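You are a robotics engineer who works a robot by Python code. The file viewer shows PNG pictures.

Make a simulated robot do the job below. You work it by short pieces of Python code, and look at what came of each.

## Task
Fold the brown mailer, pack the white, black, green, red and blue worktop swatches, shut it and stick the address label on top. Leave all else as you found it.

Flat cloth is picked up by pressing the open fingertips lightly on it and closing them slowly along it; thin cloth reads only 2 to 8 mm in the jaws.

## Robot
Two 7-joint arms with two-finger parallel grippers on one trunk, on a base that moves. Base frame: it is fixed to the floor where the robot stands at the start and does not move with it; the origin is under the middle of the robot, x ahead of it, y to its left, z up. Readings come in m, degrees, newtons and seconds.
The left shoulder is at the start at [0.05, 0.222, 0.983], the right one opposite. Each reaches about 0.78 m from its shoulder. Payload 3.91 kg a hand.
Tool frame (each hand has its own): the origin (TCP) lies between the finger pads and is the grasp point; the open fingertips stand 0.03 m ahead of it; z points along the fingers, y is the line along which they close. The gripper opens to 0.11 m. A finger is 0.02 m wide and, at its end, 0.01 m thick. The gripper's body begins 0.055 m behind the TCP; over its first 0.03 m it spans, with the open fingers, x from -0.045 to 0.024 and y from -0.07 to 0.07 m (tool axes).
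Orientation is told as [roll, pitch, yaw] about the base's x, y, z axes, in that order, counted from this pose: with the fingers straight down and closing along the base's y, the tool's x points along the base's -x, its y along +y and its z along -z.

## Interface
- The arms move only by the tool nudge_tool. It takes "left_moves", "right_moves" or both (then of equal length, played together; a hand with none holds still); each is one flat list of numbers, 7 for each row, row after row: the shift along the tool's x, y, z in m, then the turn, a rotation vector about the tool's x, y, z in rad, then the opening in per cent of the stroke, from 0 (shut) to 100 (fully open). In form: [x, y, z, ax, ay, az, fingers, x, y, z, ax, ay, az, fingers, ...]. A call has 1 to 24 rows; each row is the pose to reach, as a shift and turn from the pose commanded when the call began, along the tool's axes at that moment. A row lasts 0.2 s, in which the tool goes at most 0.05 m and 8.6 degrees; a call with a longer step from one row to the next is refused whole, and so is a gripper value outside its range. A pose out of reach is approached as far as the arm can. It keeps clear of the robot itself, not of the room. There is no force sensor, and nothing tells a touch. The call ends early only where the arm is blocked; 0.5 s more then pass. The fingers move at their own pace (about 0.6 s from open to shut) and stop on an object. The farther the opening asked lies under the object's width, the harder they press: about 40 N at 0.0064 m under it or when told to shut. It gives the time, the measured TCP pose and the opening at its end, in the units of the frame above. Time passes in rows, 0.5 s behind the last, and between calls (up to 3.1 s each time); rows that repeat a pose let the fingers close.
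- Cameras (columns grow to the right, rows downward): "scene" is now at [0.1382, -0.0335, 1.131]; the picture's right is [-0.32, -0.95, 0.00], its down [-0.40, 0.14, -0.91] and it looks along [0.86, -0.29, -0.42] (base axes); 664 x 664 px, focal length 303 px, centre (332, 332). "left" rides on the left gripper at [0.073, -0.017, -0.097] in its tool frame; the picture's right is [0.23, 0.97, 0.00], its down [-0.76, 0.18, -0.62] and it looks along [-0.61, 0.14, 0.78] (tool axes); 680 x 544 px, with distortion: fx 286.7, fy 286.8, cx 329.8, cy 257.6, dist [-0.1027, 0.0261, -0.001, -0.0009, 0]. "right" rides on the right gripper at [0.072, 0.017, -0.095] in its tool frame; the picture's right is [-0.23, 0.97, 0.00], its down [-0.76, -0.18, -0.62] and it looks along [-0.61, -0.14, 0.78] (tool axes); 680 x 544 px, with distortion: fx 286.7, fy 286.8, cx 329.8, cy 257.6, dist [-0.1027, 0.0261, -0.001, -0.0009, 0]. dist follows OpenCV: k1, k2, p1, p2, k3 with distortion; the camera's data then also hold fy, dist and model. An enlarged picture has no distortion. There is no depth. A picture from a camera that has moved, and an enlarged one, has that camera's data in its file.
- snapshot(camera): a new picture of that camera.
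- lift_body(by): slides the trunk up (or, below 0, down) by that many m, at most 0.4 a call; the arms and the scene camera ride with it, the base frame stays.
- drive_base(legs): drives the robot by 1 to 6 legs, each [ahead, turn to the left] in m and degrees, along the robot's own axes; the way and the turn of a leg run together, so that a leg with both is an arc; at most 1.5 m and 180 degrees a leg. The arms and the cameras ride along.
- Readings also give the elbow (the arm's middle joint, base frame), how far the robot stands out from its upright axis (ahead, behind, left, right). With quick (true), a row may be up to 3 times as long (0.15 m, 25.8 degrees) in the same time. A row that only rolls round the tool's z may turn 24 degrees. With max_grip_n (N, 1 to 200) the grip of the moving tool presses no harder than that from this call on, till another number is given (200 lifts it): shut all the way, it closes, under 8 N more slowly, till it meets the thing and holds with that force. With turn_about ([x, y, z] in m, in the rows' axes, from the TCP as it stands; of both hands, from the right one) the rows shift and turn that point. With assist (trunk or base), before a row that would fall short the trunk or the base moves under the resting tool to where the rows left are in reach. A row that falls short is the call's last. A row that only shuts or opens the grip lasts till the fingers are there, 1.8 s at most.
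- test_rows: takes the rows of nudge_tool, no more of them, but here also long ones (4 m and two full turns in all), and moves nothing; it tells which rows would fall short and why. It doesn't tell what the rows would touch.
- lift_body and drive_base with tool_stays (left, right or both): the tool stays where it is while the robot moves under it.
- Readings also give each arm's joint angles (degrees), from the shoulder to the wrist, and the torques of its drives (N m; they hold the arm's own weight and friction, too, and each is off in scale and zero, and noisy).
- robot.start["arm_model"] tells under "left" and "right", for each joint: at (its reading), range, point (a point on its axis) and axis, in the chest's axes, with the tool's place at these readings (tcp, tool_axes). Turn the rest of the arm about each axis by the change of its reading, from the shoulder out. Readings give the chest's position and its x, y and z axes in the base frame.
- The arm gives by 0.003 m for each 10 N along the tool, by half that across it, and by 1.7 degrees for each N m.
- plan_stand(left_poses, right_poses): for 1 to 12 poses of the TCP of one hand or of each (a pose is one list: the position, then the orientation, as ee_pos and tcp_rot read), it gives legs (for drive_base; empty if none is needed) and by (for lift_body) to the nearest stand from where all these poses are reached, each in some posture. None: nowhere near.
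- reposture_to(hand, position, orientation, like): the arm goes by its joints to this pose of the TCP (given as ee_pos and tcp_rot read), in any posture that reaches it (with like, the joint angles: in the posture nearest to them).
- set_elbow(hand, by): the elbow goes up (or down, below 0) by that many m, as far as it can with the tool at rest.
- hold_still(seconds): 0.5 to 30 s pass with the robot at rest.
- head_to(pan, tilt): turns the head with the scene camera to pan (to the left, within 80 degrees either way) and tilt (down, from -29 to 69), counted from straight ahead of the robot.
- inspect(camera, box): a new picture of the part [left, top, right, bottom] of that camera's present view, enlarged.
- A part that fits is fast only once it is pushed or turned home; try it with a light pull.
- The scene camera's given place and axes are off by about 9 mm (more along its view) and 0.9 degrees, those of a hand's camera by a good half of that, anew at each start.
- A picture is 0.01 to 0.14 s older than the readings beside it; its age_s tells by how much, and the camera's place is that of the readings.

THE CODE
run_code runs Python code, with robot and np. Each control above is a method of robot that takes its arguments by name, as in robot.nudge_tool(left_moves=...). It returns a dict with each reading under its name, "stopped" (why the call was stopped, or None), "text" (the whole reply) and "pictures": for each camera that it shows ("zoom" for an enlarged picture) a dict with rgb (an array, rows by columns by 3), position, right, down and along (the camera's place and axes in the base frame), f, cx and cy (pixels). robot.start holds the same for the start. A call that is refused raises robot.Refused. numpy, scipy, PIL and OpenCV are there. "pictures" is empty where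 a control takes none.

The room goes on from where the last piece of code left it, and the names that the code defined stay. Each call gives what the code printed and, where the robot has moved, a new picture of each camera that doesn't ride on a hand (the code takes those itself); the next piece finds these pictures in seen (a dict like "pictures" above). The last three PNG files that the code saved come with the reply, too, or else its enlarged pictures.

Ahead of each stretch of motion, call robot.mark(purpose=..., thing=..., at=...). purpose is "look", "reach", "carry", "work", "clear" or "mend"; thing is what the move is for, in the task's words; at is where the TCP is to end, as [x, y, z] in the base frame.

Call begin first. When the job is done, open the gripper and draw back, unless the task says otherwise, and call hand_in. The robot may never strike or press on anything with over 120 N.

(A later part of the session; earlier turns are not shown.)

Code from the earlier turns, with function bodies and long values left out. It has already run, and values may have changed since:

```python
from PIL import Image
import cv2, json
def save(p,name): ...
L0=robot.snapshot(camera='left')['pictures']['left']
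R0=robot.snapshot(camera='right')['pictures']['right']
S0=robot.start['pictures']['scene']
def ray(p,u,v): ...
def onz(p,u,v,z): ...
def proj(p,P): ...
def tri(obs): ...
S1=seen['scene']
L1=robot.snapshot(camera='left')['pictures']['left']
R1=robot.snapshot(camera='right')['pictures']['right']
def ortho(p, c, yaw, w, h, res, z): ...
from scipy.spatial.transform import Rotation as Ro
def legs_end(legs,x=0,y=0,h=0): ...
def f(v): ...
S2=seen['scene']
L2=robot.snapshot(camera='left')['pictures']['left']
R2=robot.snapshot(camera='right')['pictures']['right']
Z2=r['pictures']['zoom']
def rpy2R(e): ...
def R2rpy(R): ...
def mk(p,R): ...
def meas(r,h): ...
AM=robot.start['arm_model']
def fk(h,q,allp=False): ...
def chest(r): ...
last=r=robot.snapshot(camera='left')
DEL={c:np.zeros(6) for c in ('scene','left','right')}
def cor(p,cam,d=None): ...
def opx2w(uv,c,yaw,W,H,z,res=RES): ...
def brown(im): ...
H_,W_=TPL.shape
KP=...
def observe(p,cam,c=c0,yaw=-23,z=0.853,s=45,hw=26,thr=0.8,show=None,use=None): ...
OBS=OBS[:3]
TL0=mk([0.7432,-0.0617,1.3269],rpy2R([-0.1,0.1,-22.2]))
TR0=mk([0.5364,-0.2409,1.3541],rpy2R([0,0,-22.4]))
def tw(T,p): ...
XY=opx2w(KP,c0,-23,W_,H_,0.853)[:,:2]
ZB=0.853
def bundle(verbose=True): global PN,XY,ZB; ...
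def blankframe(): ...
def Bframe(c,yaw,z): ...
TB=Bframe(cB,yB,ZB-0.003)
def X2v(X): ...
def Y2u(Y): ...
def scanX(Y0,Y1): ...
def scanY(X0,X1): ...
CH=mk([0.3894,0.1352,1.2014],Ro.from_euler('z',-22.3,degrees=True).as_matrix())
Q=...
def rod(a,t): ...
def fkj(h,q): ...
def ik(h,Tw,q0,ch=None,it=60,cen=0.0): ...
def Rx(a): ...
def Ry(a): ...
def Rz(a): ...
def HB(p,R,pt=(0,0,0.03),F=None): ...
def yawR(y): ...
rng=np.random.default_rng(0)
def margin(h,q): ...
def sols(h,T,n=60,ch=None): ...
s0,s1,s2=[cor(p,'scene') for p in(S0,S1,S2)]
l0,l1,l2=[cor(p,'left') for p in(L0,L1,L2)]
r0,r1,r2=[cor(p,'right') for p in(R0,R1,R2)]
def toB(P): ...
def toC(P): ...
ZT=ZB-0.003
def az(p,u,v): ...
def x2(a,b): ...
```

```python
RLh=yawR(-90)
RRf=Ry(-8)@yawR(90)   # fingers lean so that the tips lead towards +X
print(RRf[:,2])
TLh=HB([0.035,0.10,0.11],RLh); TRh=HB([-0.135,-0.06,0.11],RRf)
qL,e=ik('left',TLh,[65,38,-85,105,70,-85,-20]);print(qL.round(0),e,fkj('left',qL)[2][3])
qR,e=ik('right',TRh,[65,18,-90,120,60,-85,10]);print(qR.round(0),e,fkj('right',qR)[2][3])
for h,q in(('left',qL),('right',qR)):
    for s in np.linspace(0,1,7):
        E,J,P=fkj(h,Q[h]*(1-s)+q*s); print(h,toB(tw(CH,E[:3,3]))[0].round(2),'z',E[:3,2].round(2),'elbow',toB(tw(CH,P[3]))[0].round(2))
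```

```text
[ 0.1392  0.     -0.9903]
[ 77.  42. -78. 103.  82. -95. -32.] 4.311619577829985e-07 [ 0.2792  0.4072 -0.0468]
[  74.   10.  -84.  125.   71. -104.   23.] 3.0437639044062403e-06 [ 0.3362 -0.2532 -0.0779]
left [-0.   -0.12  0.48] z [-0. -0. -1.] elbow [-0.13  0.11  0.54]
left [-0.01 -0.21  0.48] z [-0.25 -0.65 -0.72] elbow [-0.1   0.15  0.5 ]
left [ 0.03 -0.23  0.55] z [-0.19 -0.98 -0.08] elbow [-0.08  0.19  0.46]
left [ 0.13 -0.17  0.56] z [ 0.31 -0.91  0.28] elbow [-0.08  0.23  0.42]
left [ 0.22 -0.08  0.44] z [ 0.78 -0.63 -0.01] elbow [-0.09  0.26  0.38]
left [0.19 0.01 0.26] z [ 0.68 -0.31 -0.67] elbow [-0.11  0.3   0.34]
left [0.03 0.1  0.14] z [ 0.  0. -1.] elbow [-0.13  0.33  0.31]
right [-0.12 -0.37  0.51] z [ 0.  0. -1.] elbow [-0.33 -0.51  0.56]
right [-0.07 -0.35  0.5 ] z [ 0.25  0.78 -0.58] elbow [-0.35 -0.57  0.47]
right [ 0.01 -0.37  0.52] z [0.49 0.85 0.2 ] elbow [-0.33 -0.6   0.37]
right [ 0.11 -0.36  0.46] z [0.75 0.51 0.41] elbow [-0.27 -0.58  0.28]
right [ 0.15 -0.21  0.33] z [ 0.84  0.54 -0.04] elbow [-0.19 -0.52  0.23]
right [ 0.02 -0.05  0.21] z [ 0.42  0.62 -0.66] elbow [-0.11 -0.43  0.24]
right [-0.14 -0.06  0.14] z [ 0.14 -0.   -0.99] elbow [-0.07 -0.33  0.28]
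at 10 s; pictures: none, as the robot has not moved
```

```python
CMD={'left':TL0.copy(),'right':TR0.copy()}; GRIP={'left':100.,'right':100.}
def upd(r):
    global last,CH
    last=r; CH=chest(r)
    for h in('left','right'): Q[h]=np.array(r[h+'_joint angles'])
def status(r=None,F=None):
    r=last if r is None else r; F=TB if F is None else F; Fi=np.linalg.inv(F)
    print('t',r['time_s'],'stopped',r['stopped'],'chest z',r['chest position'][2])
    for h in('left','right'):
        M=meas(r,h); d=F[:3,:3].T@(tw(M,[0,0,.03])[0]-tw(CMD[h],[0,0,.03])[0]); a=np.degrees(F[:3,:3].T@Ro.from_matrix(M[:3,:3]@CMD[h][:3,:3].T).as_rotvec())
        print(' ',h,'tip',tw(Fi@M,[0,0,.03])[0].round(4),'err mm',(d*1000).round(1),'deg',a.round(1),'w',r[h+'_grip_width'],'q',np.round(r[h+'_joint angles']).astype(int),'elbow',tw(Fi,r[h+'_elbow'])[0].round(2))
def mark(purpose,thing,T): robot.mark(purpose=purpose,thing=thing,at=[round(float(x),3) for x in T[:3,3]])
def repost(h,T,like):
    r=robot.reposture_to(hand=h,position=[float(x) for x in T[:3,3]],orientation=[float(x) for x in R2rpy(T[:3,:3])],like=[float(x) for x in like])
    CMD[h]=T.copy(); upd(r); return r
mark('reach','brown mailer',TLh); r=repost('left',TLh,qL); status()
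mark('reach','brown mailer',TRh); r=repost('right',TRh,qR); status(); print(r['text'])
```

```text
t 15.4 stopped None chest z 1.2011
  left tip [0.0342 0.1002 0.1101] err mm [-0.8  0.2  0.1] deg [0.1 0.  0.2] w 0.1099 q [ 78  42 -80 103  82 -94 -31] elbow [-0.13  0.33  0.31]
  right tip [-0.1227 -0.3656  0.4766] err mm [-0.1  0.2  0. ] deg [0. 0. 0.] w 0.1099 q [  -1  131   44   97  -38  115 -143] elbow [-0.33 -0.51  0.56]
Traceback (most recent call last):
  File "code21", line 18, in <module>
    mark('reach','brown mailer',TRh); r=repost('right',TRh,qR); status(); print(r['text'])
                                        ~~~~~~^^^^^^^^^^^^^^^^
  File "code21", line 15, in repost
    r=robot.reposture_to(hand=h,position=[float(x) for x in T[:3,3]],orientation=[float(x) for x in R2rpy(T[:3,:3])],like=[float(x) for x in like])
Refused: it found no way there; nothing moved
at 15 s; pictures: scene
```

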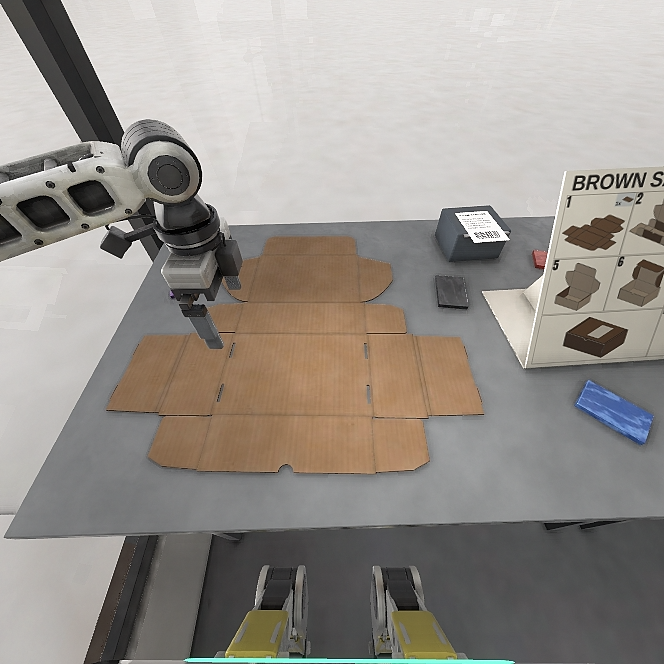

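```python
def dev(h,q0,q1):
    P=np.array([toB(tw(CH,fkj(h,q0*(1-s)+q1*s)[0][:3,3]))[0] for s in np.linspace(0,1,25)]); a,b=P[0],P[-1]
    t=np.clip((P-a)@(b-a)/((b-a)@(b-a)),0,1); return np.linalg.norm(P-a-t[:,None]*(b-a),axis=1).max(),P
print(dev('right',Q['right'],qR)[0])
for P,tilt,y in(([-0.05,-0.15,0.22],25,70),([-0.03,-0.18,0.25],35,60),([-0.08,-0.12,0.18],20,80),([-0.02,-0.2,0.28],45,60)):
    T=HB(P,Ry(-tilt)@yawR(y))
    for q0 in([60,30,-70,115,50,-70,0],[40,40,-50,115,40,-90,0]):
        q,e=ik('right',T,q0); print(P,q.round(0),round(e,4),dev('right',Q['right'],q)[0].round(3))
```

```text
0.28358502347742565
[-0.05, -0.15, 0.22] [ 170.   76. -142.  144.  112. -104.   37.] 0.0838 0.167
[-0.05, -0.15, 0.22] [ 170.   76. -142.  144.  112. -104.   37.] 0.0838 0.167
[-0.03, -0.18, 0.25] [ 170.   80. -131.  144.  111. -115.   46.] 0.0944 0.178
[-0.03, -0.18, 0.25] [ 170.   80. -131.  144.  111. -115.   46.] 0.0944 0.178
[-0.08, -0.12, 0.18] [ 152.   49. -142.  144.  112.  -79.   40.] 0.0858 0.226
[-0.08, -0.12, 0.18] [ 152.   49. -142.  144.  112.  -79.   40.] 0.0858 0.226
[-0.02, -0.2, 0.28] [ 170.   71. -127.  144.  112. -115.   50.] 0.1112 0.178
[-0.02, -0.2, 0.28] [ 170.   71. -127.  144.  112. -115.   50.] 0.1112 0.178
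at 15 s; pictures: none, as the robot has not moved
```

```python
cands=[]
for _ in range(1500):
    q=qR+rng.normal(0,1,7)*np.array([20,15,25,15,30,25,25])+np.array([-10,15,15,-12,-10,25,0])
    if margin('right',q)<12 or q[5]>-25 or q[1]>70: continue
    E=np.linalg.inv(TB)@CH@fkj('right',q)[0]
    if E[2,3]<0.16 or E[1,3]>-0.07: continue
    d,P=dev('right',Q['right'],q)
    if d>0.18: continue
    Eh=np.linalg.inv(TB)@TRh
    cost=np.linalg.norm(E[:3,3]-Eh[:3,3])+0.2*Ro.from_matrix(E[:3,:3]@Eh[:3,:3].T).magnitude()
    cands.append((cost,q,E,d))
cands.sort(key=lambda c:c[0])
for c,q,E,d in cands[:6]: print(round(c,3),q.round(0),E[:3,3].round(2),E[:3,2].round(2),E[:3,0].round(2),round(d,3))
```

```text
at 15 s; pictures: none, as the robot has not moved
```

```python
cands=[]
Eh=np.linalg.inv(TB)@TRh
def dev2(h,q0,q1):
    P=np.array([fkj(h,q0*(1-s)+q1*s)[0][:3,3] for s in np.linspace(0,1,9)]); a,b=P[0],P[-1]
    t=np.clip((P-a)@(b-a)/((b-a)@(b-a)),0,1); return np.linalg.norm(P-a-t[:,None]*(b-a),axis=1).max()
for _ in range(12000):
    q=rng.uniform([0,15,-100,70,-40,-100,-120],[100,80,20,130,90,-20,60])
    E=np.linalg.inv(TB)@CH@fkj('right',q)[0]
    if E[2,3]<0.16 or E[1,3]>-0.07 or (E[1,3]<-0.26 and E[2,3]<0.36): continue
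    cost=np.linalg.norm(E[:3,3]-Eh[:3,3])+0.2*Ro.from_matrix(E[:3,:3]@Eh[:3,:3].T).magnitude()
    if cost>0.7: continue
    d=dev2('right',Q['right'],q)
    if d>0.185: continue
    cands.append((cost,q,E,d))
cands.sort(key=lambda c:c[0])
for c,q,E,d in cands[:10]: print(round(c,3),q.round(0),E[:3,3].round(2),E[:3,2].round(2),E[:3,0].round(2),round(d,3))
```

```text
0.687 [  5.  20.  12. 128. -38. -72. -98.] [ 0.23 -0.11  0.25] [ 0.98 -0.16 -0.07] [-0.05 -0.66  0.75] 0.158
at 15 s; pictures: none, as the robot has not moved
```

```python
ok=False
for P,y in(([-0.135,-0.11,0.11],90),([-0.10,-0.14,0.11],70),([-0.06,-0.16,0.12],45),([-0.03,-0.14,0.12],30),([0.0,-0.14,0.14],0)):
    T=HB(P,Ry(-8)@yawR(y))
    for q0 in([65,18,-85,120,60,-90,10],[85,15,-110,120,80,-65,20],[45,15,-65,120,45,-105,0]):
        q,e=ik('right',T,q0)
        if e>1e-3 or margin('right',q)<5 or q[5]>0: continue
        try:
            mark('reach','brown mailer',T); repost('right',T,q); ok=True; break
        except robot.Refused as ex: print(P,q.round(0),ex)
    if ok: break
status()
```

```text
t 15.4 stopped None chest z 1.2011
  left tip [0.0342 0.1002 0.1101] err mm [-0.8  0.2  0.1] deg [0.1 0.  0.2] w 0.1099 q [ 78  42 -80 103  82 -94 -31] elbow [-0.13  0.33  0.31]
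  right tip [-0.1227 -0.3656  0.4766] err mm [-0.1  0.2  0. ] deg [0. 0. 0.] w 0.1099 q [  -1  131   44   97  -38  115 -143] elbow [-0.33 -0.51  0.56]
at 15 s; pictures: none, as the robot has not moved
```

```python
def chest(r):
    R=np.array(r['chest axes']).T; U,_,V=np.linalg.svd(R); return mk(r['chest position'],U@V)
upd(last)
print(dev('right',Q['right'],qR)[0])
ok=False
for P,y in(([-0.135,-0.11,0.11],90),([-0.10,-0.14,0.11],70),([-0.06,-0.16,0.12],45),([-0.03,-0.14,0.12],30),([0.0,-0.14,0.14],0)):
    T=HB(P,Ry(-8)@yawR(y))
    for q0 in([65,18,-85,120,60,-90,10],[85,15,-110,120,80,-65,20],[45,15,-65,120,45,-105,0]):
        q,e=ik('right',T,q0)
        if e>1e-3 or margin('right',q)<5 or q[5]>0: continue
        try:
            mark('reach','brown mailer',T); repost('right',T,q); ok=True; break
        except robot.Refused as ex: print(P,q.round(0),dev('right',Q['right'],q)[0].round(3),ex)
    if ok: break
status()
```

```text
0.28358355211278125
[-0.135, -0.11, 0.11] [  71.   20.  -81.  134.   71. -106.   20.] 0.26 it found no way there; nothing moved
[-0.135, -0.11, 0.11] [ 101.   18. -105.  134.   83.  -78.   27.] 0.245 it found no way there; nothing moved
[-0.1, -0.14, 0.11] [  70.   28.  -77.  132.   70. -105.   29.] 0.254 it found no way there; nothing moved
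[-0.1, -0.14, 0.11] [ 101.   27. -106.  132.   82.  -77.   36.] 0.234 it found no way there; nothing moved
t 22.3 stopped None chest z 1.2032
  left tip [0.0351 0.0996 0.1097] err mm [ 0.1 -0.4 -0.3] deg [0.1 0.  0.2] w 0.1099 q [ 77  42 -78 103  81 -95 -32] elbow [-0.14  0.33  0.31]
  right tip [-0.0596 -0.1605  0.1203] err mm [ 0.4 -0.5  0.3] deg [ 0.  -0.2  0.1] w 0.1099 q [  72   33  -75  127   72 -103   45] elbow [-0.1  -0.44  0.28]
at 22 s; pictures: scene
```

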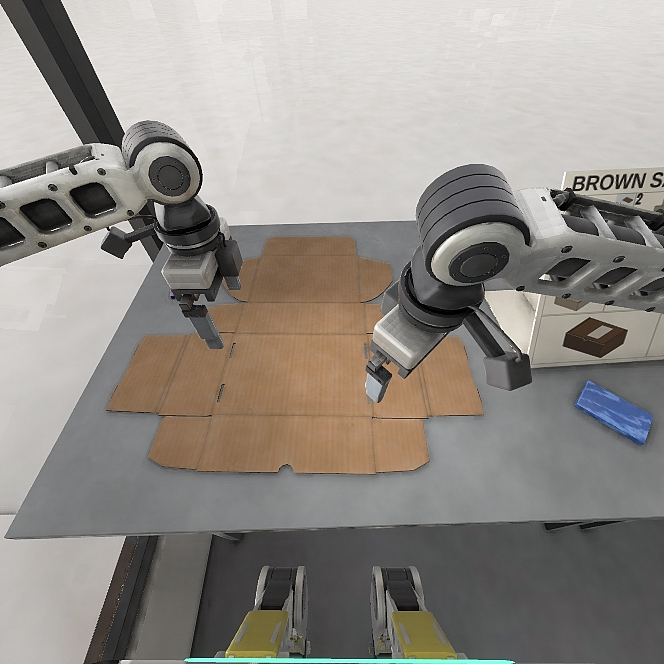

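```python
def snap(c): return robot.snapshot(camera=c)['pictures'][c]
def zoom(c,box): return robot.inspect(camera=c,box=[int(x) for x in box])['pictures']['zoom']
L3=snap('left');R3=snap('right')
Image.fromarray(np.hstack([L3['rgb'],R3['rgb']])).save('hands.png')
# template frame: where the template sits in the world now
def tplframe():
    U=opx2w(KP,[0,0],0,W_,H_,0)[:,:2]; a=U-U.mean(0); b=XY-XY.mean(0)
    th=np.arctan2((a[:,0]*b[:,1]-a[:,1]*b[:,0]).sum(),(a*b).sum()); R=Rz(np.degrees(th))[:2,:2]
    return XY.mean(0)-R@U.mean(0),np.degrees(th)
ct,yt=tplframe()
n0=len(OBS)
for p,cam,nm in((L3,'left','a.png'),(R3,'right','b.png')):
    ob=observe(p,cam,c=ct,yaw=yt,z=ZB,s=16,thr=0.85,show=nm); print(cam,[k for k,_ in ob]); OBS.append((p,cam,ob))
```

```text
left [0, 1, 4, 9, 14, 15, 18]
right [2, 3, 4, 6, 7, 10, 15, 16, 17, 19, 21, 22, 23]
at 22 s; pictures: hands.png, a.png, b.png
```

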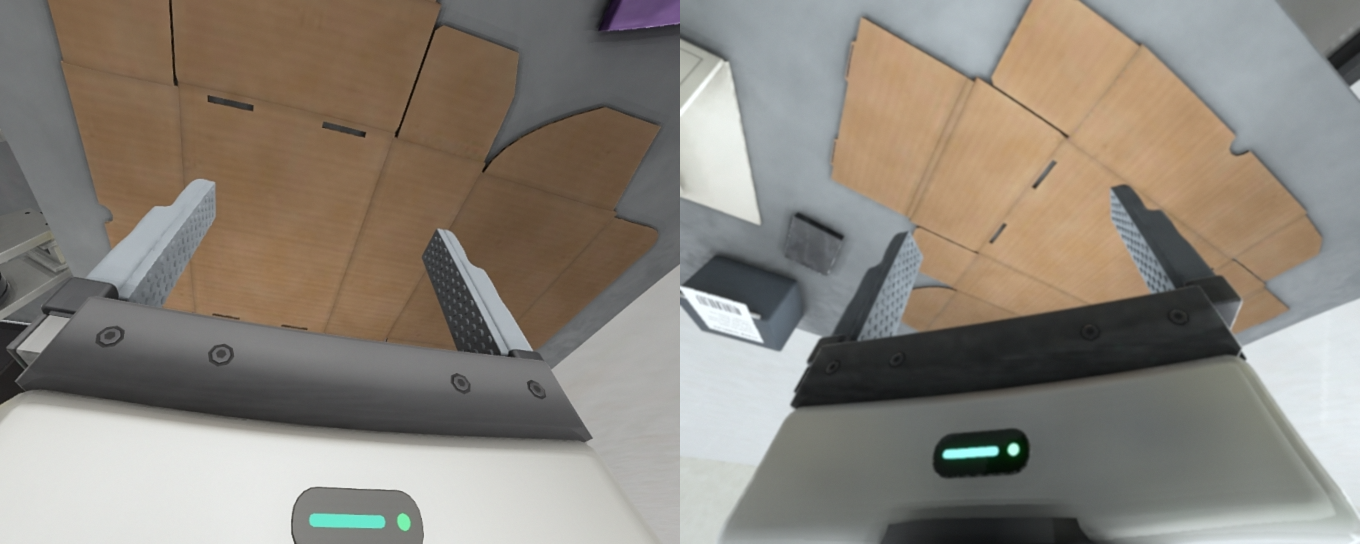

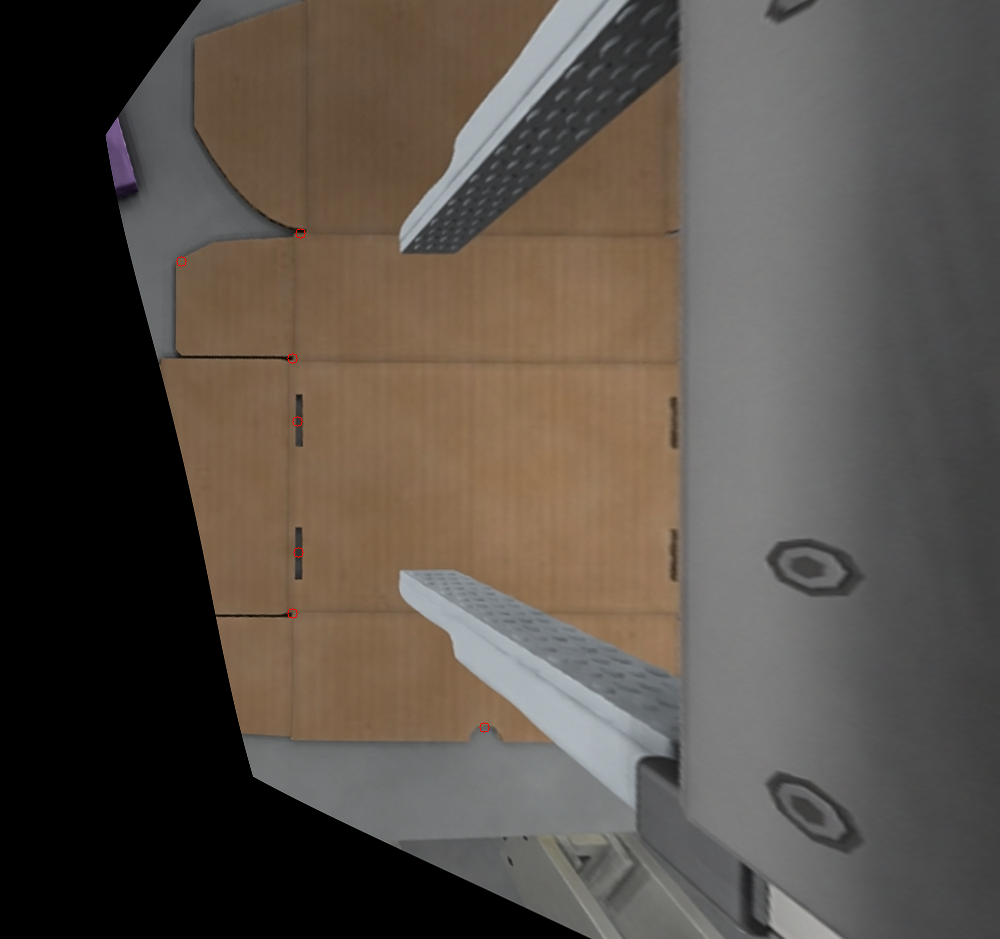

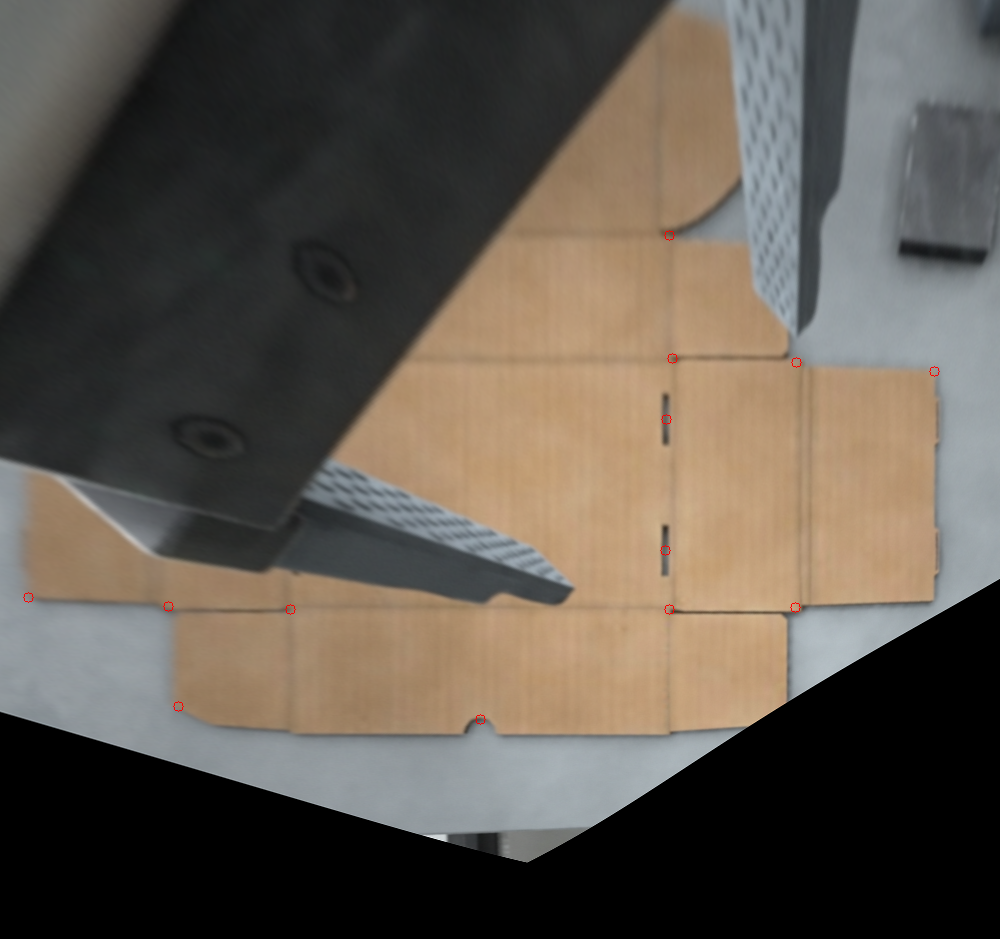

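```python
bundle(); cB,yB=blankframe(); TB=Bframe(cB,yB,ZB-0.003); print(cB,yB,ZB)
print(np.round(PN[:,:3]*1000,1),np.degrees(PN[:,3:]).round(2))
for k in range(len(KP)):
    o=[(cor(p,c,DEL[c]+PN[i]),*dict(ob)[k]) for i,(p,c,ob) in enumerate(OBS) if k in dict(ob)]
    X,e=tri(o); print(k,(toB(X)[0]*1000).round(1),len(o),max(e))
Image.fromarray(np.hstack([zoom('left',[400,10,680,234])['rgb'],zoom('left',[10,100,190,244])['rgb']])).save('a.png')
```

```text
scene [-1.3768 -2.7163  6.4829] [ 0.9413 -0.8003  0.3583]
left [ 1.8673 -1.29    2.5229] [ 0.2181 -0.0351 -0.1962]
right [ -0.2295  -3.3035 -13.9408] [-0.0679  0.007   0.4543]
z 0.8525347538210202 +- 0.0009371080041648266 xy sd [0.0008 0.0008] rms 0.38484826167257885
[0.7924 0.046 ] -23.13747541964547 0.8525347538210202
[[ 0.1  0.1 -0.1]
 [-0.4 -0.1 -0.2]
 [ 0.2  0.   0.2]
 [-0.1 -0.1  0.1]
 [ 0.3 -0.5  0.5]
 [ 0.2  0.2 -0.9]] [[-0.01 -0.   -0.02]
 [ 0.01 -0.05 -0.01]
 [-0.01 -0.   -0.01]
 [ 0.02 -0.    0.02]
 [ 0.01  0.04 -0.  ]
 [-0.    0.01  0.03]]
0 [ 42.6 121.9   3.4] 5 0.0002
1 [-43.2 121.5   3.2] 4 0.0001
2 [  43.3 -121.9    3.1] 4 0.0001
3 [ -42.7 -121.6    2.9] 5 0.0001
4 [-155.2   -0.2    3.1] 5 0.0005
5 [ 75.2 297.6   3.4] 4 0.0002
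6 [-75.5 298.    3.1] 3 0.0001
7 [  75.2 -298.7    2.9] 5 0.0005
8 [ -75.7 -298.9    2.8] 3 0.0003
9 [145.9 198.2   3.1] 5 0.0003
10 [-147.3  199.5    2.4] 4 0.0003
11 [ 148.1 -199.7    3. ] 4 0.0003
12 [ 292.4 -191.1    3.2] 4 0.0002
13 [ 234.5 -191.3    2.2] 3 0.0002
14 [ 83.4 126.1   2.9] 5 0.0002
15 [-82.7 125.2   2.9] 4 0.0004
16 [  83.2 -126.3    3.4] 5 0.0004
17 [ -82.2 -125.1    3.4] 4 0.0003
18 [164.5 121.2   3.1] 3 0.0002
19 [ 165.  -123.1    2.7] 2 0.0004
20 [ 80.8 206.5   3.2] 4 0.0003
21 [-81.  206.3   2.6] 3 0.0001
22 [  81.5 -207.9    2.5] 4 0.0002
23 [ -80.5 -207.5    2.2] 4 0.0002
at 22 s; pictures: a.png
```

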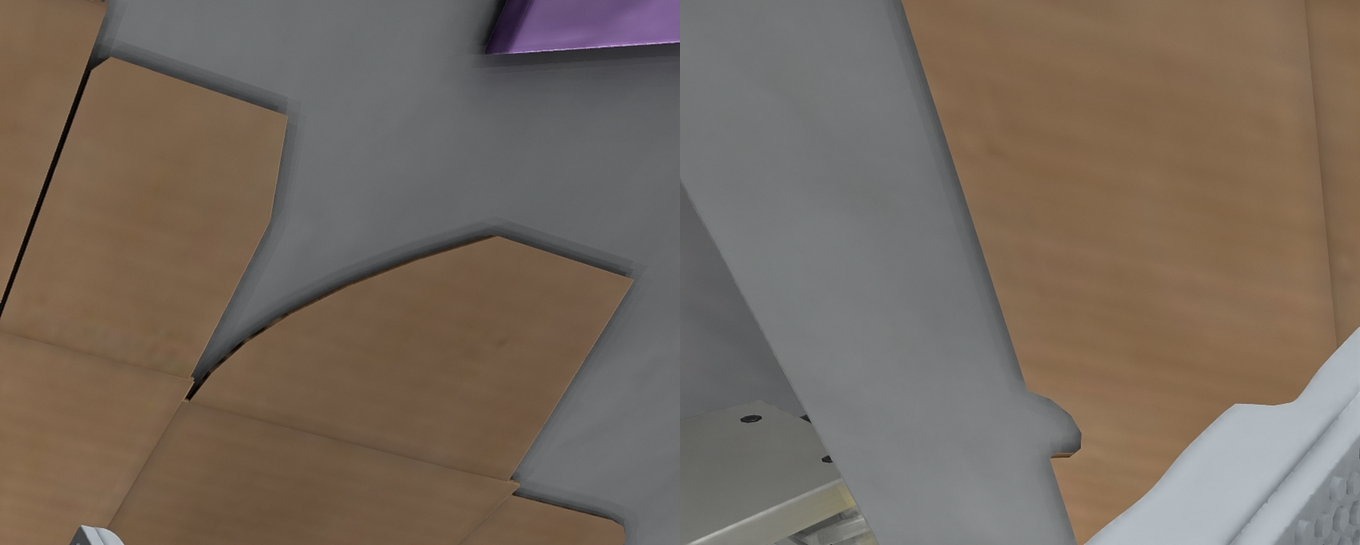

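```python
from scipy.spatial.transform import Slerp
def lerpT(A,B,s):
    rv=Ro.from_matrix(A[:3,:3].T@B[:3,:3]).as_rotvec(); return mk(A[:3,3]*(1-s)+B[:3,3]*s,A[:3,:3]@Ro.from_rotvec(rv*s).as_matrix())
def angT(A,B): return np.degrees(Ro.from_matrix(A[:3,:3].T@B[:3,:3]).magnitude())
def plan(h,wps,v=0.2,w=38,T0=None,g0=None):
    "wps: (T, grip[, speed]); returns knots (time, T, grip)"
    T=CMD[h] if T0 is None else T0; g=GRIP[h] if g0 is None else g0; t=0; K=[(0,T,g)]
    for wp in wps:
        T2=wp[0]; g2=g if wp[1] is None else wp[1]; vv=wp[2] if len(wp)>2 else v
        d=max(np.linalg.norm(T2[:3,3]-T[:3,3]),np.linalg.norm(tw(T2,[0,0,.03])-tw(T,[0,0,.03])))
        dt=max(d/vv,angT(T,T2)/w,abs(g2-g)/160,wp[3] if len(wp)>3 else 0,1e-4); t+=dt; K.append((t,T2,g2)); T,g=T2,g2
    return K
def sample(K,t):
    if t>=K[-1][0]: return K[-1][1],K[-1][2]
    for a,b in zip(K,K[1:]):
        if t<=b[0]:
            s=(t-a[0])/(b[0]-a[0]); return lerpT(a[1],b[1],s),a[2]*(1-s)+b[2]*s
def rowsof(T0,seq):
    out=[]
    for T,g in seq:
        D=np.linalg.inv(T0)@T; out+=[float(x) for x in D[:3,3]]+[float(x) for x in Ro.from_matrix(D[:3,:3]).as_rotvec()]+[float(np.clip(g,0,100))]
    return out
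def seqs(left=None,right=None,v=0.2,w=38,sync=True):
    Ks={h:plan(h,p,v,w) for h,p in(('left',left),('right',right)) if p}
    tt=max(K[-1][0] for K in Ks.values()); n=max(1,int(np.ceil(tt/0.2-1e-6)))
    return {h:[sample(K,(i+1)/n*(K[-1][0] if sync else tt)) for i in range(n)] for h,K in Ks.items()},n
def simik(S):
    for h,seq in S.items():
        q=Q[h].copy(); worst=0; mm=999
        for T,g in seq:
            q,e=ik(h,T,q); worst=max(worst,e); mm=min(mm,margin(h,q))
        print(' ik',h,'worst %.4f margin %.0f'%(worst,mm),q.round(0))
def go(left=None,right=None,v=0.2,w=38,test=False,sync=True,quiet=False,**kw):
    S,n=seqs(left,right,v,w,sync)
    if test:
        print('rows',n); simik(S); idx=np.unique(np.linspace(0,n-1,min(n,24)).round().astype(int))
        print(robot.test_rows(**{h+'_moves':rowsof(CMD[h],[s[i] for i in idx]) for h,s in S.items()})['text']); return
    k=int(np.ceil(n/24)); cuts=np.linspace(0,n,k+1).round().astype(int)
    for a,b in zip(cuts,cuts[1:]):
        r=robot.nudge_tool(**{h+'_moves':rowsof(CMD[h],s[a:b]) for h,s in S.items()},**kw)
        for h,s in S.items(): CMD[h],GRIP[h]=s[b-1]
        upd(r)
        if r['stopped']: print('STOPPED',r['text']); break
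    if not quiet: status()
    return r
def pct(w): return w/0.11*100
def HF(p,R,w,side,F=None): return HB(p,R,pt=(0,side*w/2,0.03),F=F)   # pad tip edge of one finger at p
XC,XE=0.0814,0.1643
wL=0.05; wR=0.05
Lw=[(HB([0.035,0.10,0.015],RLh),pct(wL),0.12),(HB([0.035,0.10,0.003-0.0045],RLh),None,0.03)]
Rw=[(HF([-0.171,-0.06,0.03],RRf,wR,1),pct(wR),0.15),(HF([-0.171,-0.06,0.006],RRf,wR,1),None,0.05)]
go(Lw,Rw,test=True)
```

```text
rows 9
 ik left worst 0.0001 margin 22 [ 67.  40. -84.  97.  71. -83. -34.]
 ik right worst 0.0002 margin 13 [ 65.  12. -98. 121.  55. -95.  22.]
every row is in reach
at 22 s; pictures: scene
```

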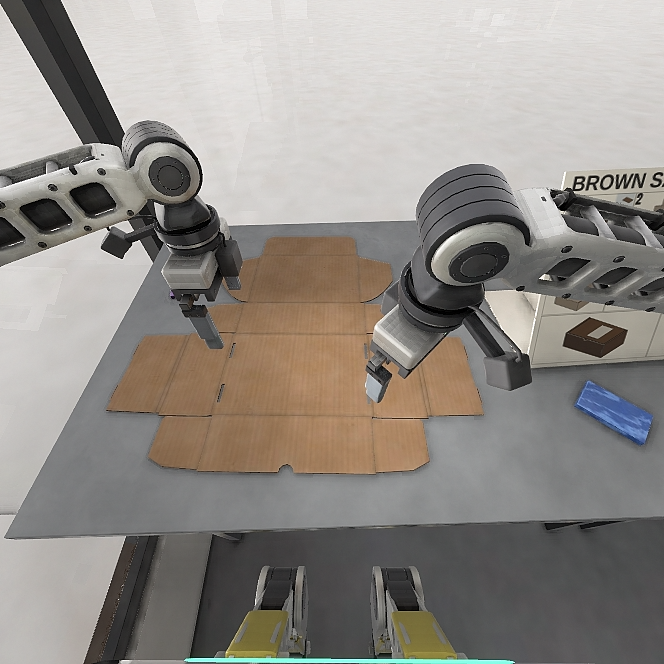

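```python
Rw=[(HF([-0.171,-0.06,0.02],RRf,wR,1),pct(wR),0.15),(HF([-0.170,-0.06,0.0003],RRf,wR,1),None,0.04)]
mark('reach','brown mailer (front wall)',Rw[-1][0])
r=go(Lw,Rw); print(r['text'])
L4=snap('left');R4=snap('right')
Image.fromarray(np.hstack([L4['rgb'],R4['rgb']])).save('hands.png')
def zoomat(c,P,half=0.03,F=None,p=None):
    F=TB if F is None else F
    p=snap(c) if p is None else p; pc=cor(p,c); X=tw(F,P)[0]; uv=proj(pc,X)[0]; s=max(half*p['f']/((X-pc['position'])@pc['along']),40)
    H,W=p['rgb'].shape[:2]; sx,sy=s*W/H,s; sx=min(sx,W/2); sy=min(sy,H/2)
    u=np.clip(uv[0],sx,W-sx); v=np.clip(uv[1],sy,H-sy)
    return zoom(c,[u-sx,v-sy,u+sx,v+sy])
def draw(p,c,polys,F=None,col=(255,0,0),img=None):
    F=TB if F is None else F; pc=cor(p,c); im=p['rgb'].copy() if img is None else img
    for P in polys:
        P=np.array(P,float); P=np.vstack([np.linspace(a,b,10) for a,b in zip(P,P[1:])]); X=tw(F,P)
        D=(X-pc['position']); dep=D@pc['along']; okk=(dep>0.02)&(np.linalg.norm(D,axis=1)<2.2*dep); uv=proj(pc,X)
        for i in range(len(P)-1):
            if okk[i] and okk[i+1]: cv2.line(im,tuple((uv[i]*16).astype(int)),tuple((uv[i+1]*16).astype(int)),col,1,cv2.LINE_AA,4)
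    return im
za=zoomat('right',[-0.166,-0.06,0.003],0.02); zb=zoomat('left',[-0.166,-0.06,0.003],0.03); zc=zoomat('scene',[-0.166,-0.06,0.003],0.04)
e=[[[-XE,-0.12,0.003],[-XE,0.0,0.003]]]
Image.fromarray(np.hstack([draw(za,'right',e),draw(zb,'left',e)])).save('a.png'); Image.fromarray(draw(zc,'scene',e)).save('b.png')
```

```text
t 24.5 stopped None chest z 1.2015
  left tip [0.0352 0.0992 0.0033] err mm [ 0.2 -0.8  4.8] deg [0.1 0.  0.1] w 0.0501 q [ 66  40 -83  97  71 -84 -34] elbow [-0.14  0.32  0.26]
  right tip [-0.1457 -0.061   0.0063] err mm [-0.5 -1.   2.5] deg [-0.2 -0.3  0. ] w 0.0501 q [  67   11 -100  121   56  -93   23] elbow [-0.08 -0.33  0.24]
time_s: 24.5
left_ee_pos: [0.8638, 0.1234, 0.8828]
left_tcp_rot: [0.0, 0.1, -113.0]
left_grip_width: 0.0501
left_joint angles: [66.4, 39.9, -82.9, 96.9, 71.1, -84.2, -33.9]
left_joint torques: [7.94, 0.9, 3.21, 0.9, -0.24, 0.68, 0.0]
left_elbow: [0.7899, 0.3976, 1.1093]
right_ee_pos: [0.6305, 0.049, 0.8855]
right_tcp_rot: [-8.3, 0.2, 66.9]
right_grip_width: 0.0501
right_joint angles: [67.1, 11.0, -100.5, 120.9, 55.7, -92.7, 23.0]
right_joint torques: [7.81, 0.04, 3.79, 1.44, 0.11, -0.04, 0.02]
right_elbow: [0.5871, -0.2291, 1.0861]
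left joints allow a turn about the tool's z of: [140.0, -230.0]
right joints allow a turn about the tool's z of: [170.0, -210.0]
trunk travel left (down, up): [-0.444, 0.038]
robot x, y, heading: [0.3873, 0.1373, -22.4]
stands out: [0.499, 0.293, 0.463, 0.323]
chest position: [0.3895, 0.1352, 1.2015]
chest axes: [[0.9252, -0.3794, 0.0011], [0.3794, 0.9252, 0.0002], [-0.0011, 0.0003, 1.0]]
head pan, tilt: [0.0, 52.0]
at 25 s; pictures: scene, hands.png, a.png, b.png
```

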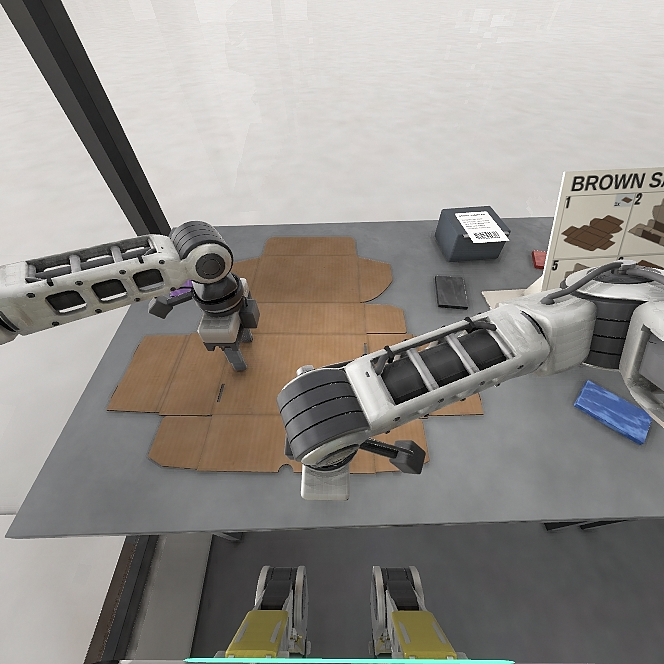

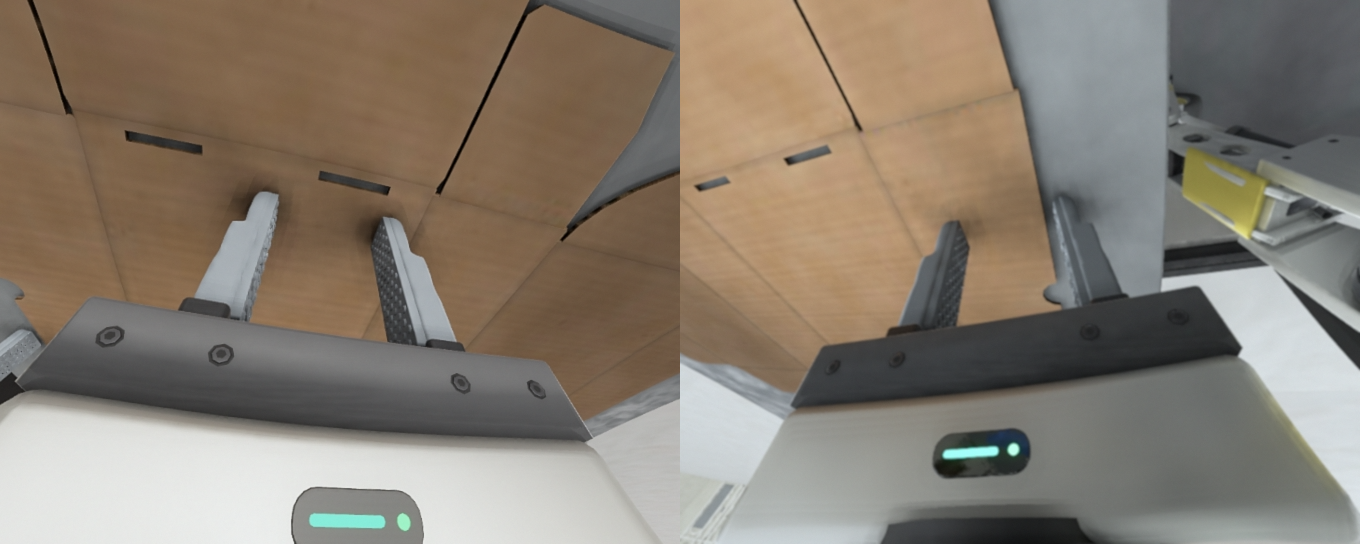

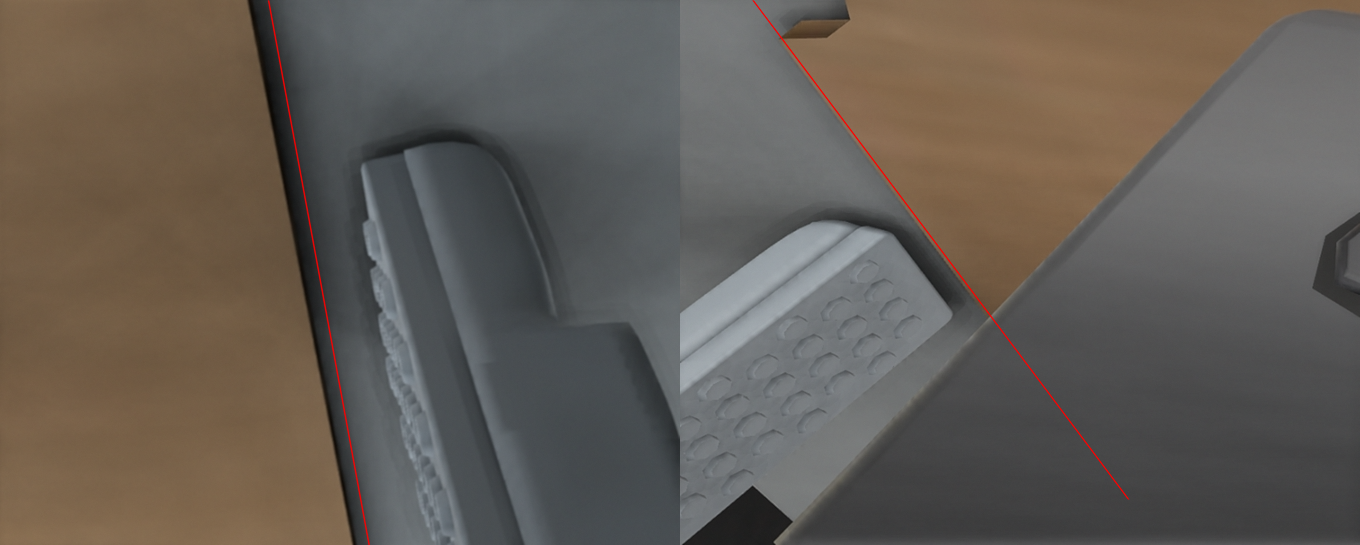

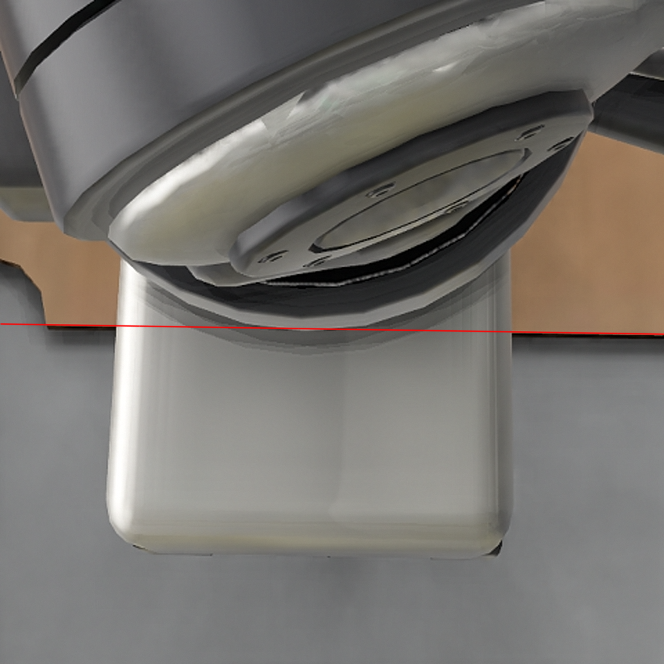

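```python
TB[2,3]+=0.0003; ZT=TB[2,3]
RRf=Ry(-3.5)@yawR(90)
def arcp(th,r): 
    t=np.radians(th); return [-XC-r*np.cos(t),-0.06,0.0015+r*np.sin(t)]
r_=0.0802
Rw=[(HF([-0.167,-0.06,0.0005],RRf,wR,1),None,0.03),(HF([-XC-r_,-0.06,0.0005],RRf,wR,1),None,0.015),(HF([-XC-r_,-0.06,0.0005],RRf,wR,1),None,0.015,0.2)]
Rw+=[(HF(arcp(t,r_),RRf,wR,1),None,0.025 if t<12 else 0.05) for t in(5,10,15,20,25,30,35,40)]
mark('work','brown mailer (front wall)',Rw[-1][0])
go(right=Rw)
def both(nm='hands.png'):
    a=snap('left');b=snap('right'); Image.fromarray(np.hstack([a['rgb'],b['rgb']])).save(nm); return a,b
L5,R5=both()
```

```text
t 27.8 stopped None chest z 1.2037
  left tip [0.0357 0.0989 0.003 ] err mm [ 0.7 -1.1  4.8] deg [0.  0.  0.2] w 0.0501 q [ 66  40 -83  97  71 -84 -34] elbow [-0.14  0.32  0.26]
  right tip [-0.1181 -0.0596  0.0556] err mm [-0.2  0.4  1. ] deg [ 0.  -0.2  0.1] w 0.0502 q [ 73  13 -92 118  69 -94  16] elbow [-0.07 -0.34  0.27]
at 28 s; pictures: scene, hands.png
```

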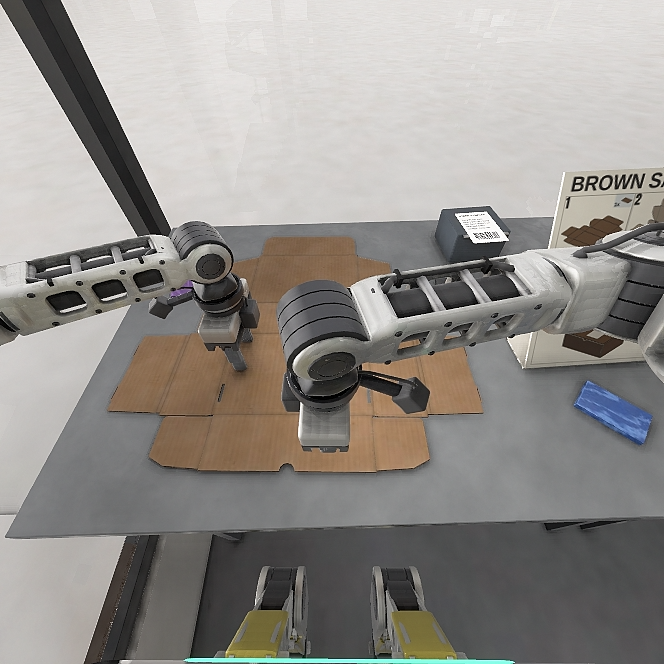

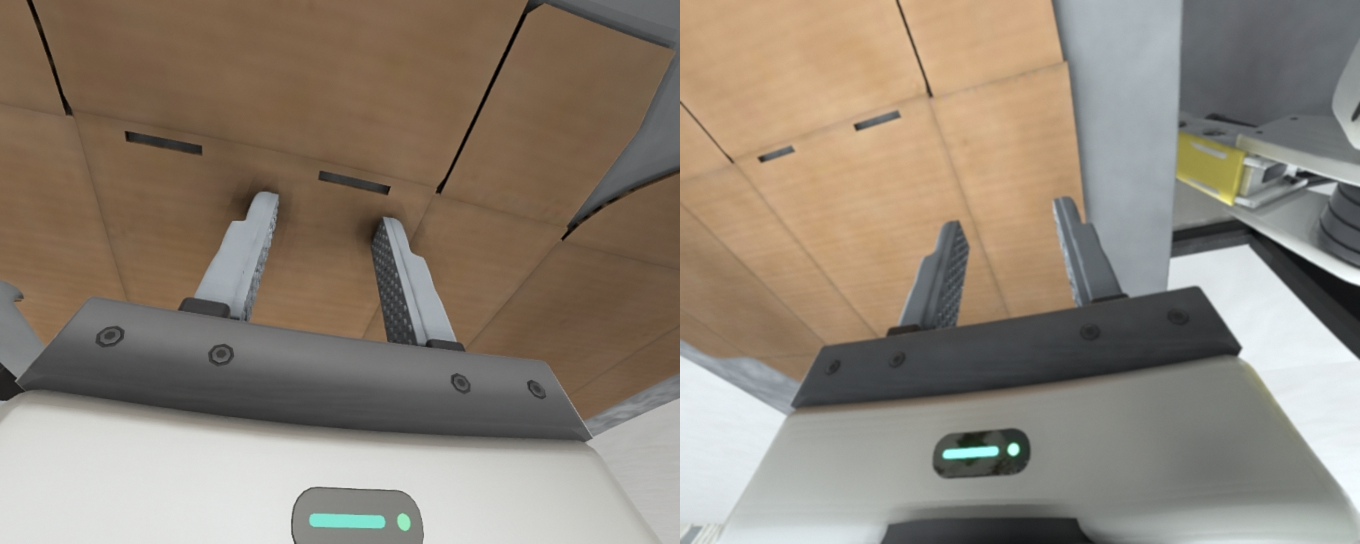

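```python
zb2=zoomat('left',[-0.166,-0.06,0.003],0.03); za2=zoomat('right',[-0.166,-0.10,0.003],0.03); zc2=zoomat('scene',[-0.15,0.06,0.003],0.09)
e=[[[-XE,-0.125,0.003],[-XE,0.125,0.003]],[[-XC,-0.125,0.003],[-XC,0.125,0.003]]]
Image.fromarray(np.hstack([draw(za2,'right',e),draw(zb2,'left',e)])).save('a.png'); Image.fromarray(draw(zc2,'scene',e)).save('b.png')
```

```text
at 28 s; pictures: a.png, b.png
```

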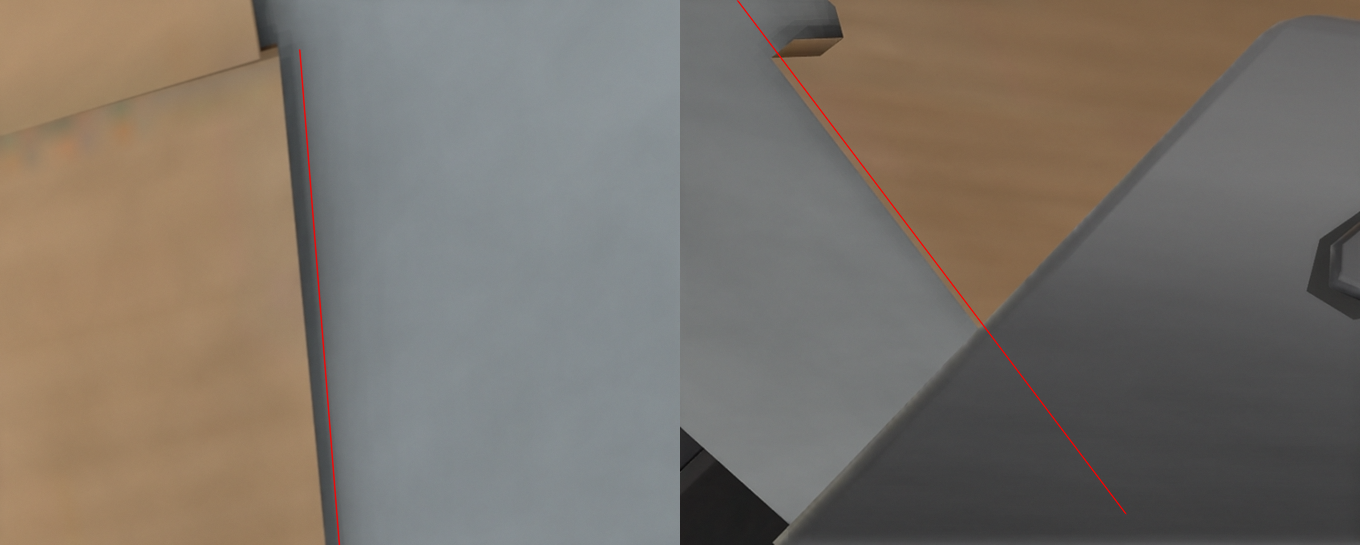

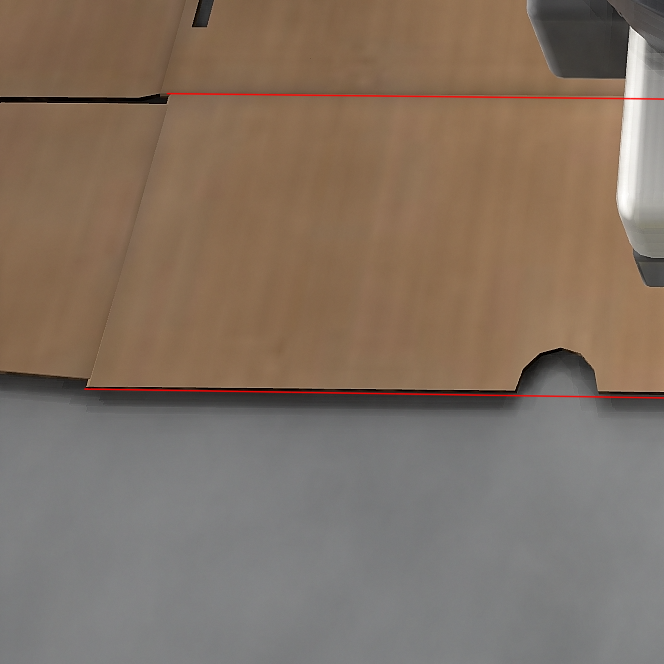

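```python
X,e_=tri([(cor(zb2,'left'),93,58),(cor(zc2,'scene'),597,392)]); print(toB(X)*1000,e_)
print('before',toB(onz(cor(zb,'left'),101,39,ZT+0.003))*1000)
KB=toB(np.c_[XY,np.full(len(XY),ZT+0.003)])   # key points in the box frame
ct,yt=tplframe(); TPLinB=np.linalg.inv(TB)@Bframe(ct,yt,ZT)
def locate(pics,use=(0,1,2,3,14,15,16,17),s=16,thr=0.8,F=None):
    F=TB if F is None else F; G=F@TPLinB; a=[];b=[]
    for p,c in pics:
        for k,uv in observe(p,c,c=G[:2,3],yaw=np.degrees(np.arctan2(G[1,0],G[0,0])),z=ZT+0.003,s=s,thr=thr,use=use):
            X=tw(np.linalg.inv(F),onz(cor(p,c),*uv,ZT+0.003))[0]; a.append(KB[k,:2]); b.append(X[:2]); print(c,k,((X-KB[k])[:2]*1000).round(1),end='; ')
    a=np.array(a);b=np.array(b);a0=a-a.mean(0);b0=b-b.mean(0)
    th=np.degrees(np.arctan2((a0[:,0]*b0[:,1]-a0[:,1]*b0[:,0]).sum(),(a0*b0).sum())); t=b.mean(0)-Rz(th)[:2,:2]@a.mean(0)
    print('\nshift mm',(t*1000).round(1),'turn',round(th,2)); return F@mk([t[0],t[1],0],Rz(th))
zs=zoom('scene',[95,160,495,560])
_=locate([(zs,'scene')],use=(0,1,2,3,5,6,7,8,12,13,14,15,16,17,20,21,22,23,11))
_=locate([(Z2,'scene')],use=(0,1,2,3,5,6,7,8,12,13,14,15,16,17,20,21,22,23,11))
_=locate([(L4,'left'),(R4,'right')])
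_=locate([(L5,'left'),(R5,'right')])
```

```text
[[-163.095   -12.7574    4.7135]] [0.0008, 0.0008]
before [[-163.9775  -12.3017    3.    ]]
scene 5 [-0.3 -0.2]; scene 6 [-0.6 -0.9]; scene 8 [ 2.9 -0.6]; scene 12 [2.2 1.5]; scene 17 [ 1.8 -0.9]; scene 20 [0.1 2.9]; 
shift mm [1.2 0.1] turn 0.34
scene 0 [ 0.5 -0. ]; scene 1 [0.1 0. ]; scene 2 [0.1 0.1]; scene 3 [0.1 0.2]; scene 5 [ 0.3 -0.3]; scene 6 [ 0.2 -0.2]; scene 7 [-0.  -0.1]; scene 8 [-0.   0.1]; scene 11 [0.2 0.3]; scene 12 [0.1 0.2]; scene 13 [0.2 0. ]; scene 14 [0.1 0.1]; scene 16 [ 0.1 -0.2]; scene 17 [-0.1  0.1]; scene 20 [ 0.2 -0.1]; scene 22 [-0.1  0.3]; scene 23 [-0.1  0.1]; 
shift mm [0.1 0.1] turn -0.02
left 0 [ 0.  -0.4]; left 1 [ 0.9 -0.3]; left 14 [0.5 0.4]; left 15 [0.8 0.2]; right 2 [-3.2  1.1]; right 3 [0.6 0.8]; right 17 [1.  0.7]; 
shift mm [0.  0.3] turn -0.2
left 0 [ 0.4 -0.5]; left 1 [ 1.3 -0.9]; left 14 [0.9 0.4]; left 15 [ 1.1 -0.8]; right 2 [1.3 0.6]; right 3 [1.9 0. ]; right 16 [1.5 1.1]; right 17 [ 2.1 -0.2]; 
shift mm [ 1.3 -0. ] turn 0.23
at 28 s; pictures: 085_zoom.png
```

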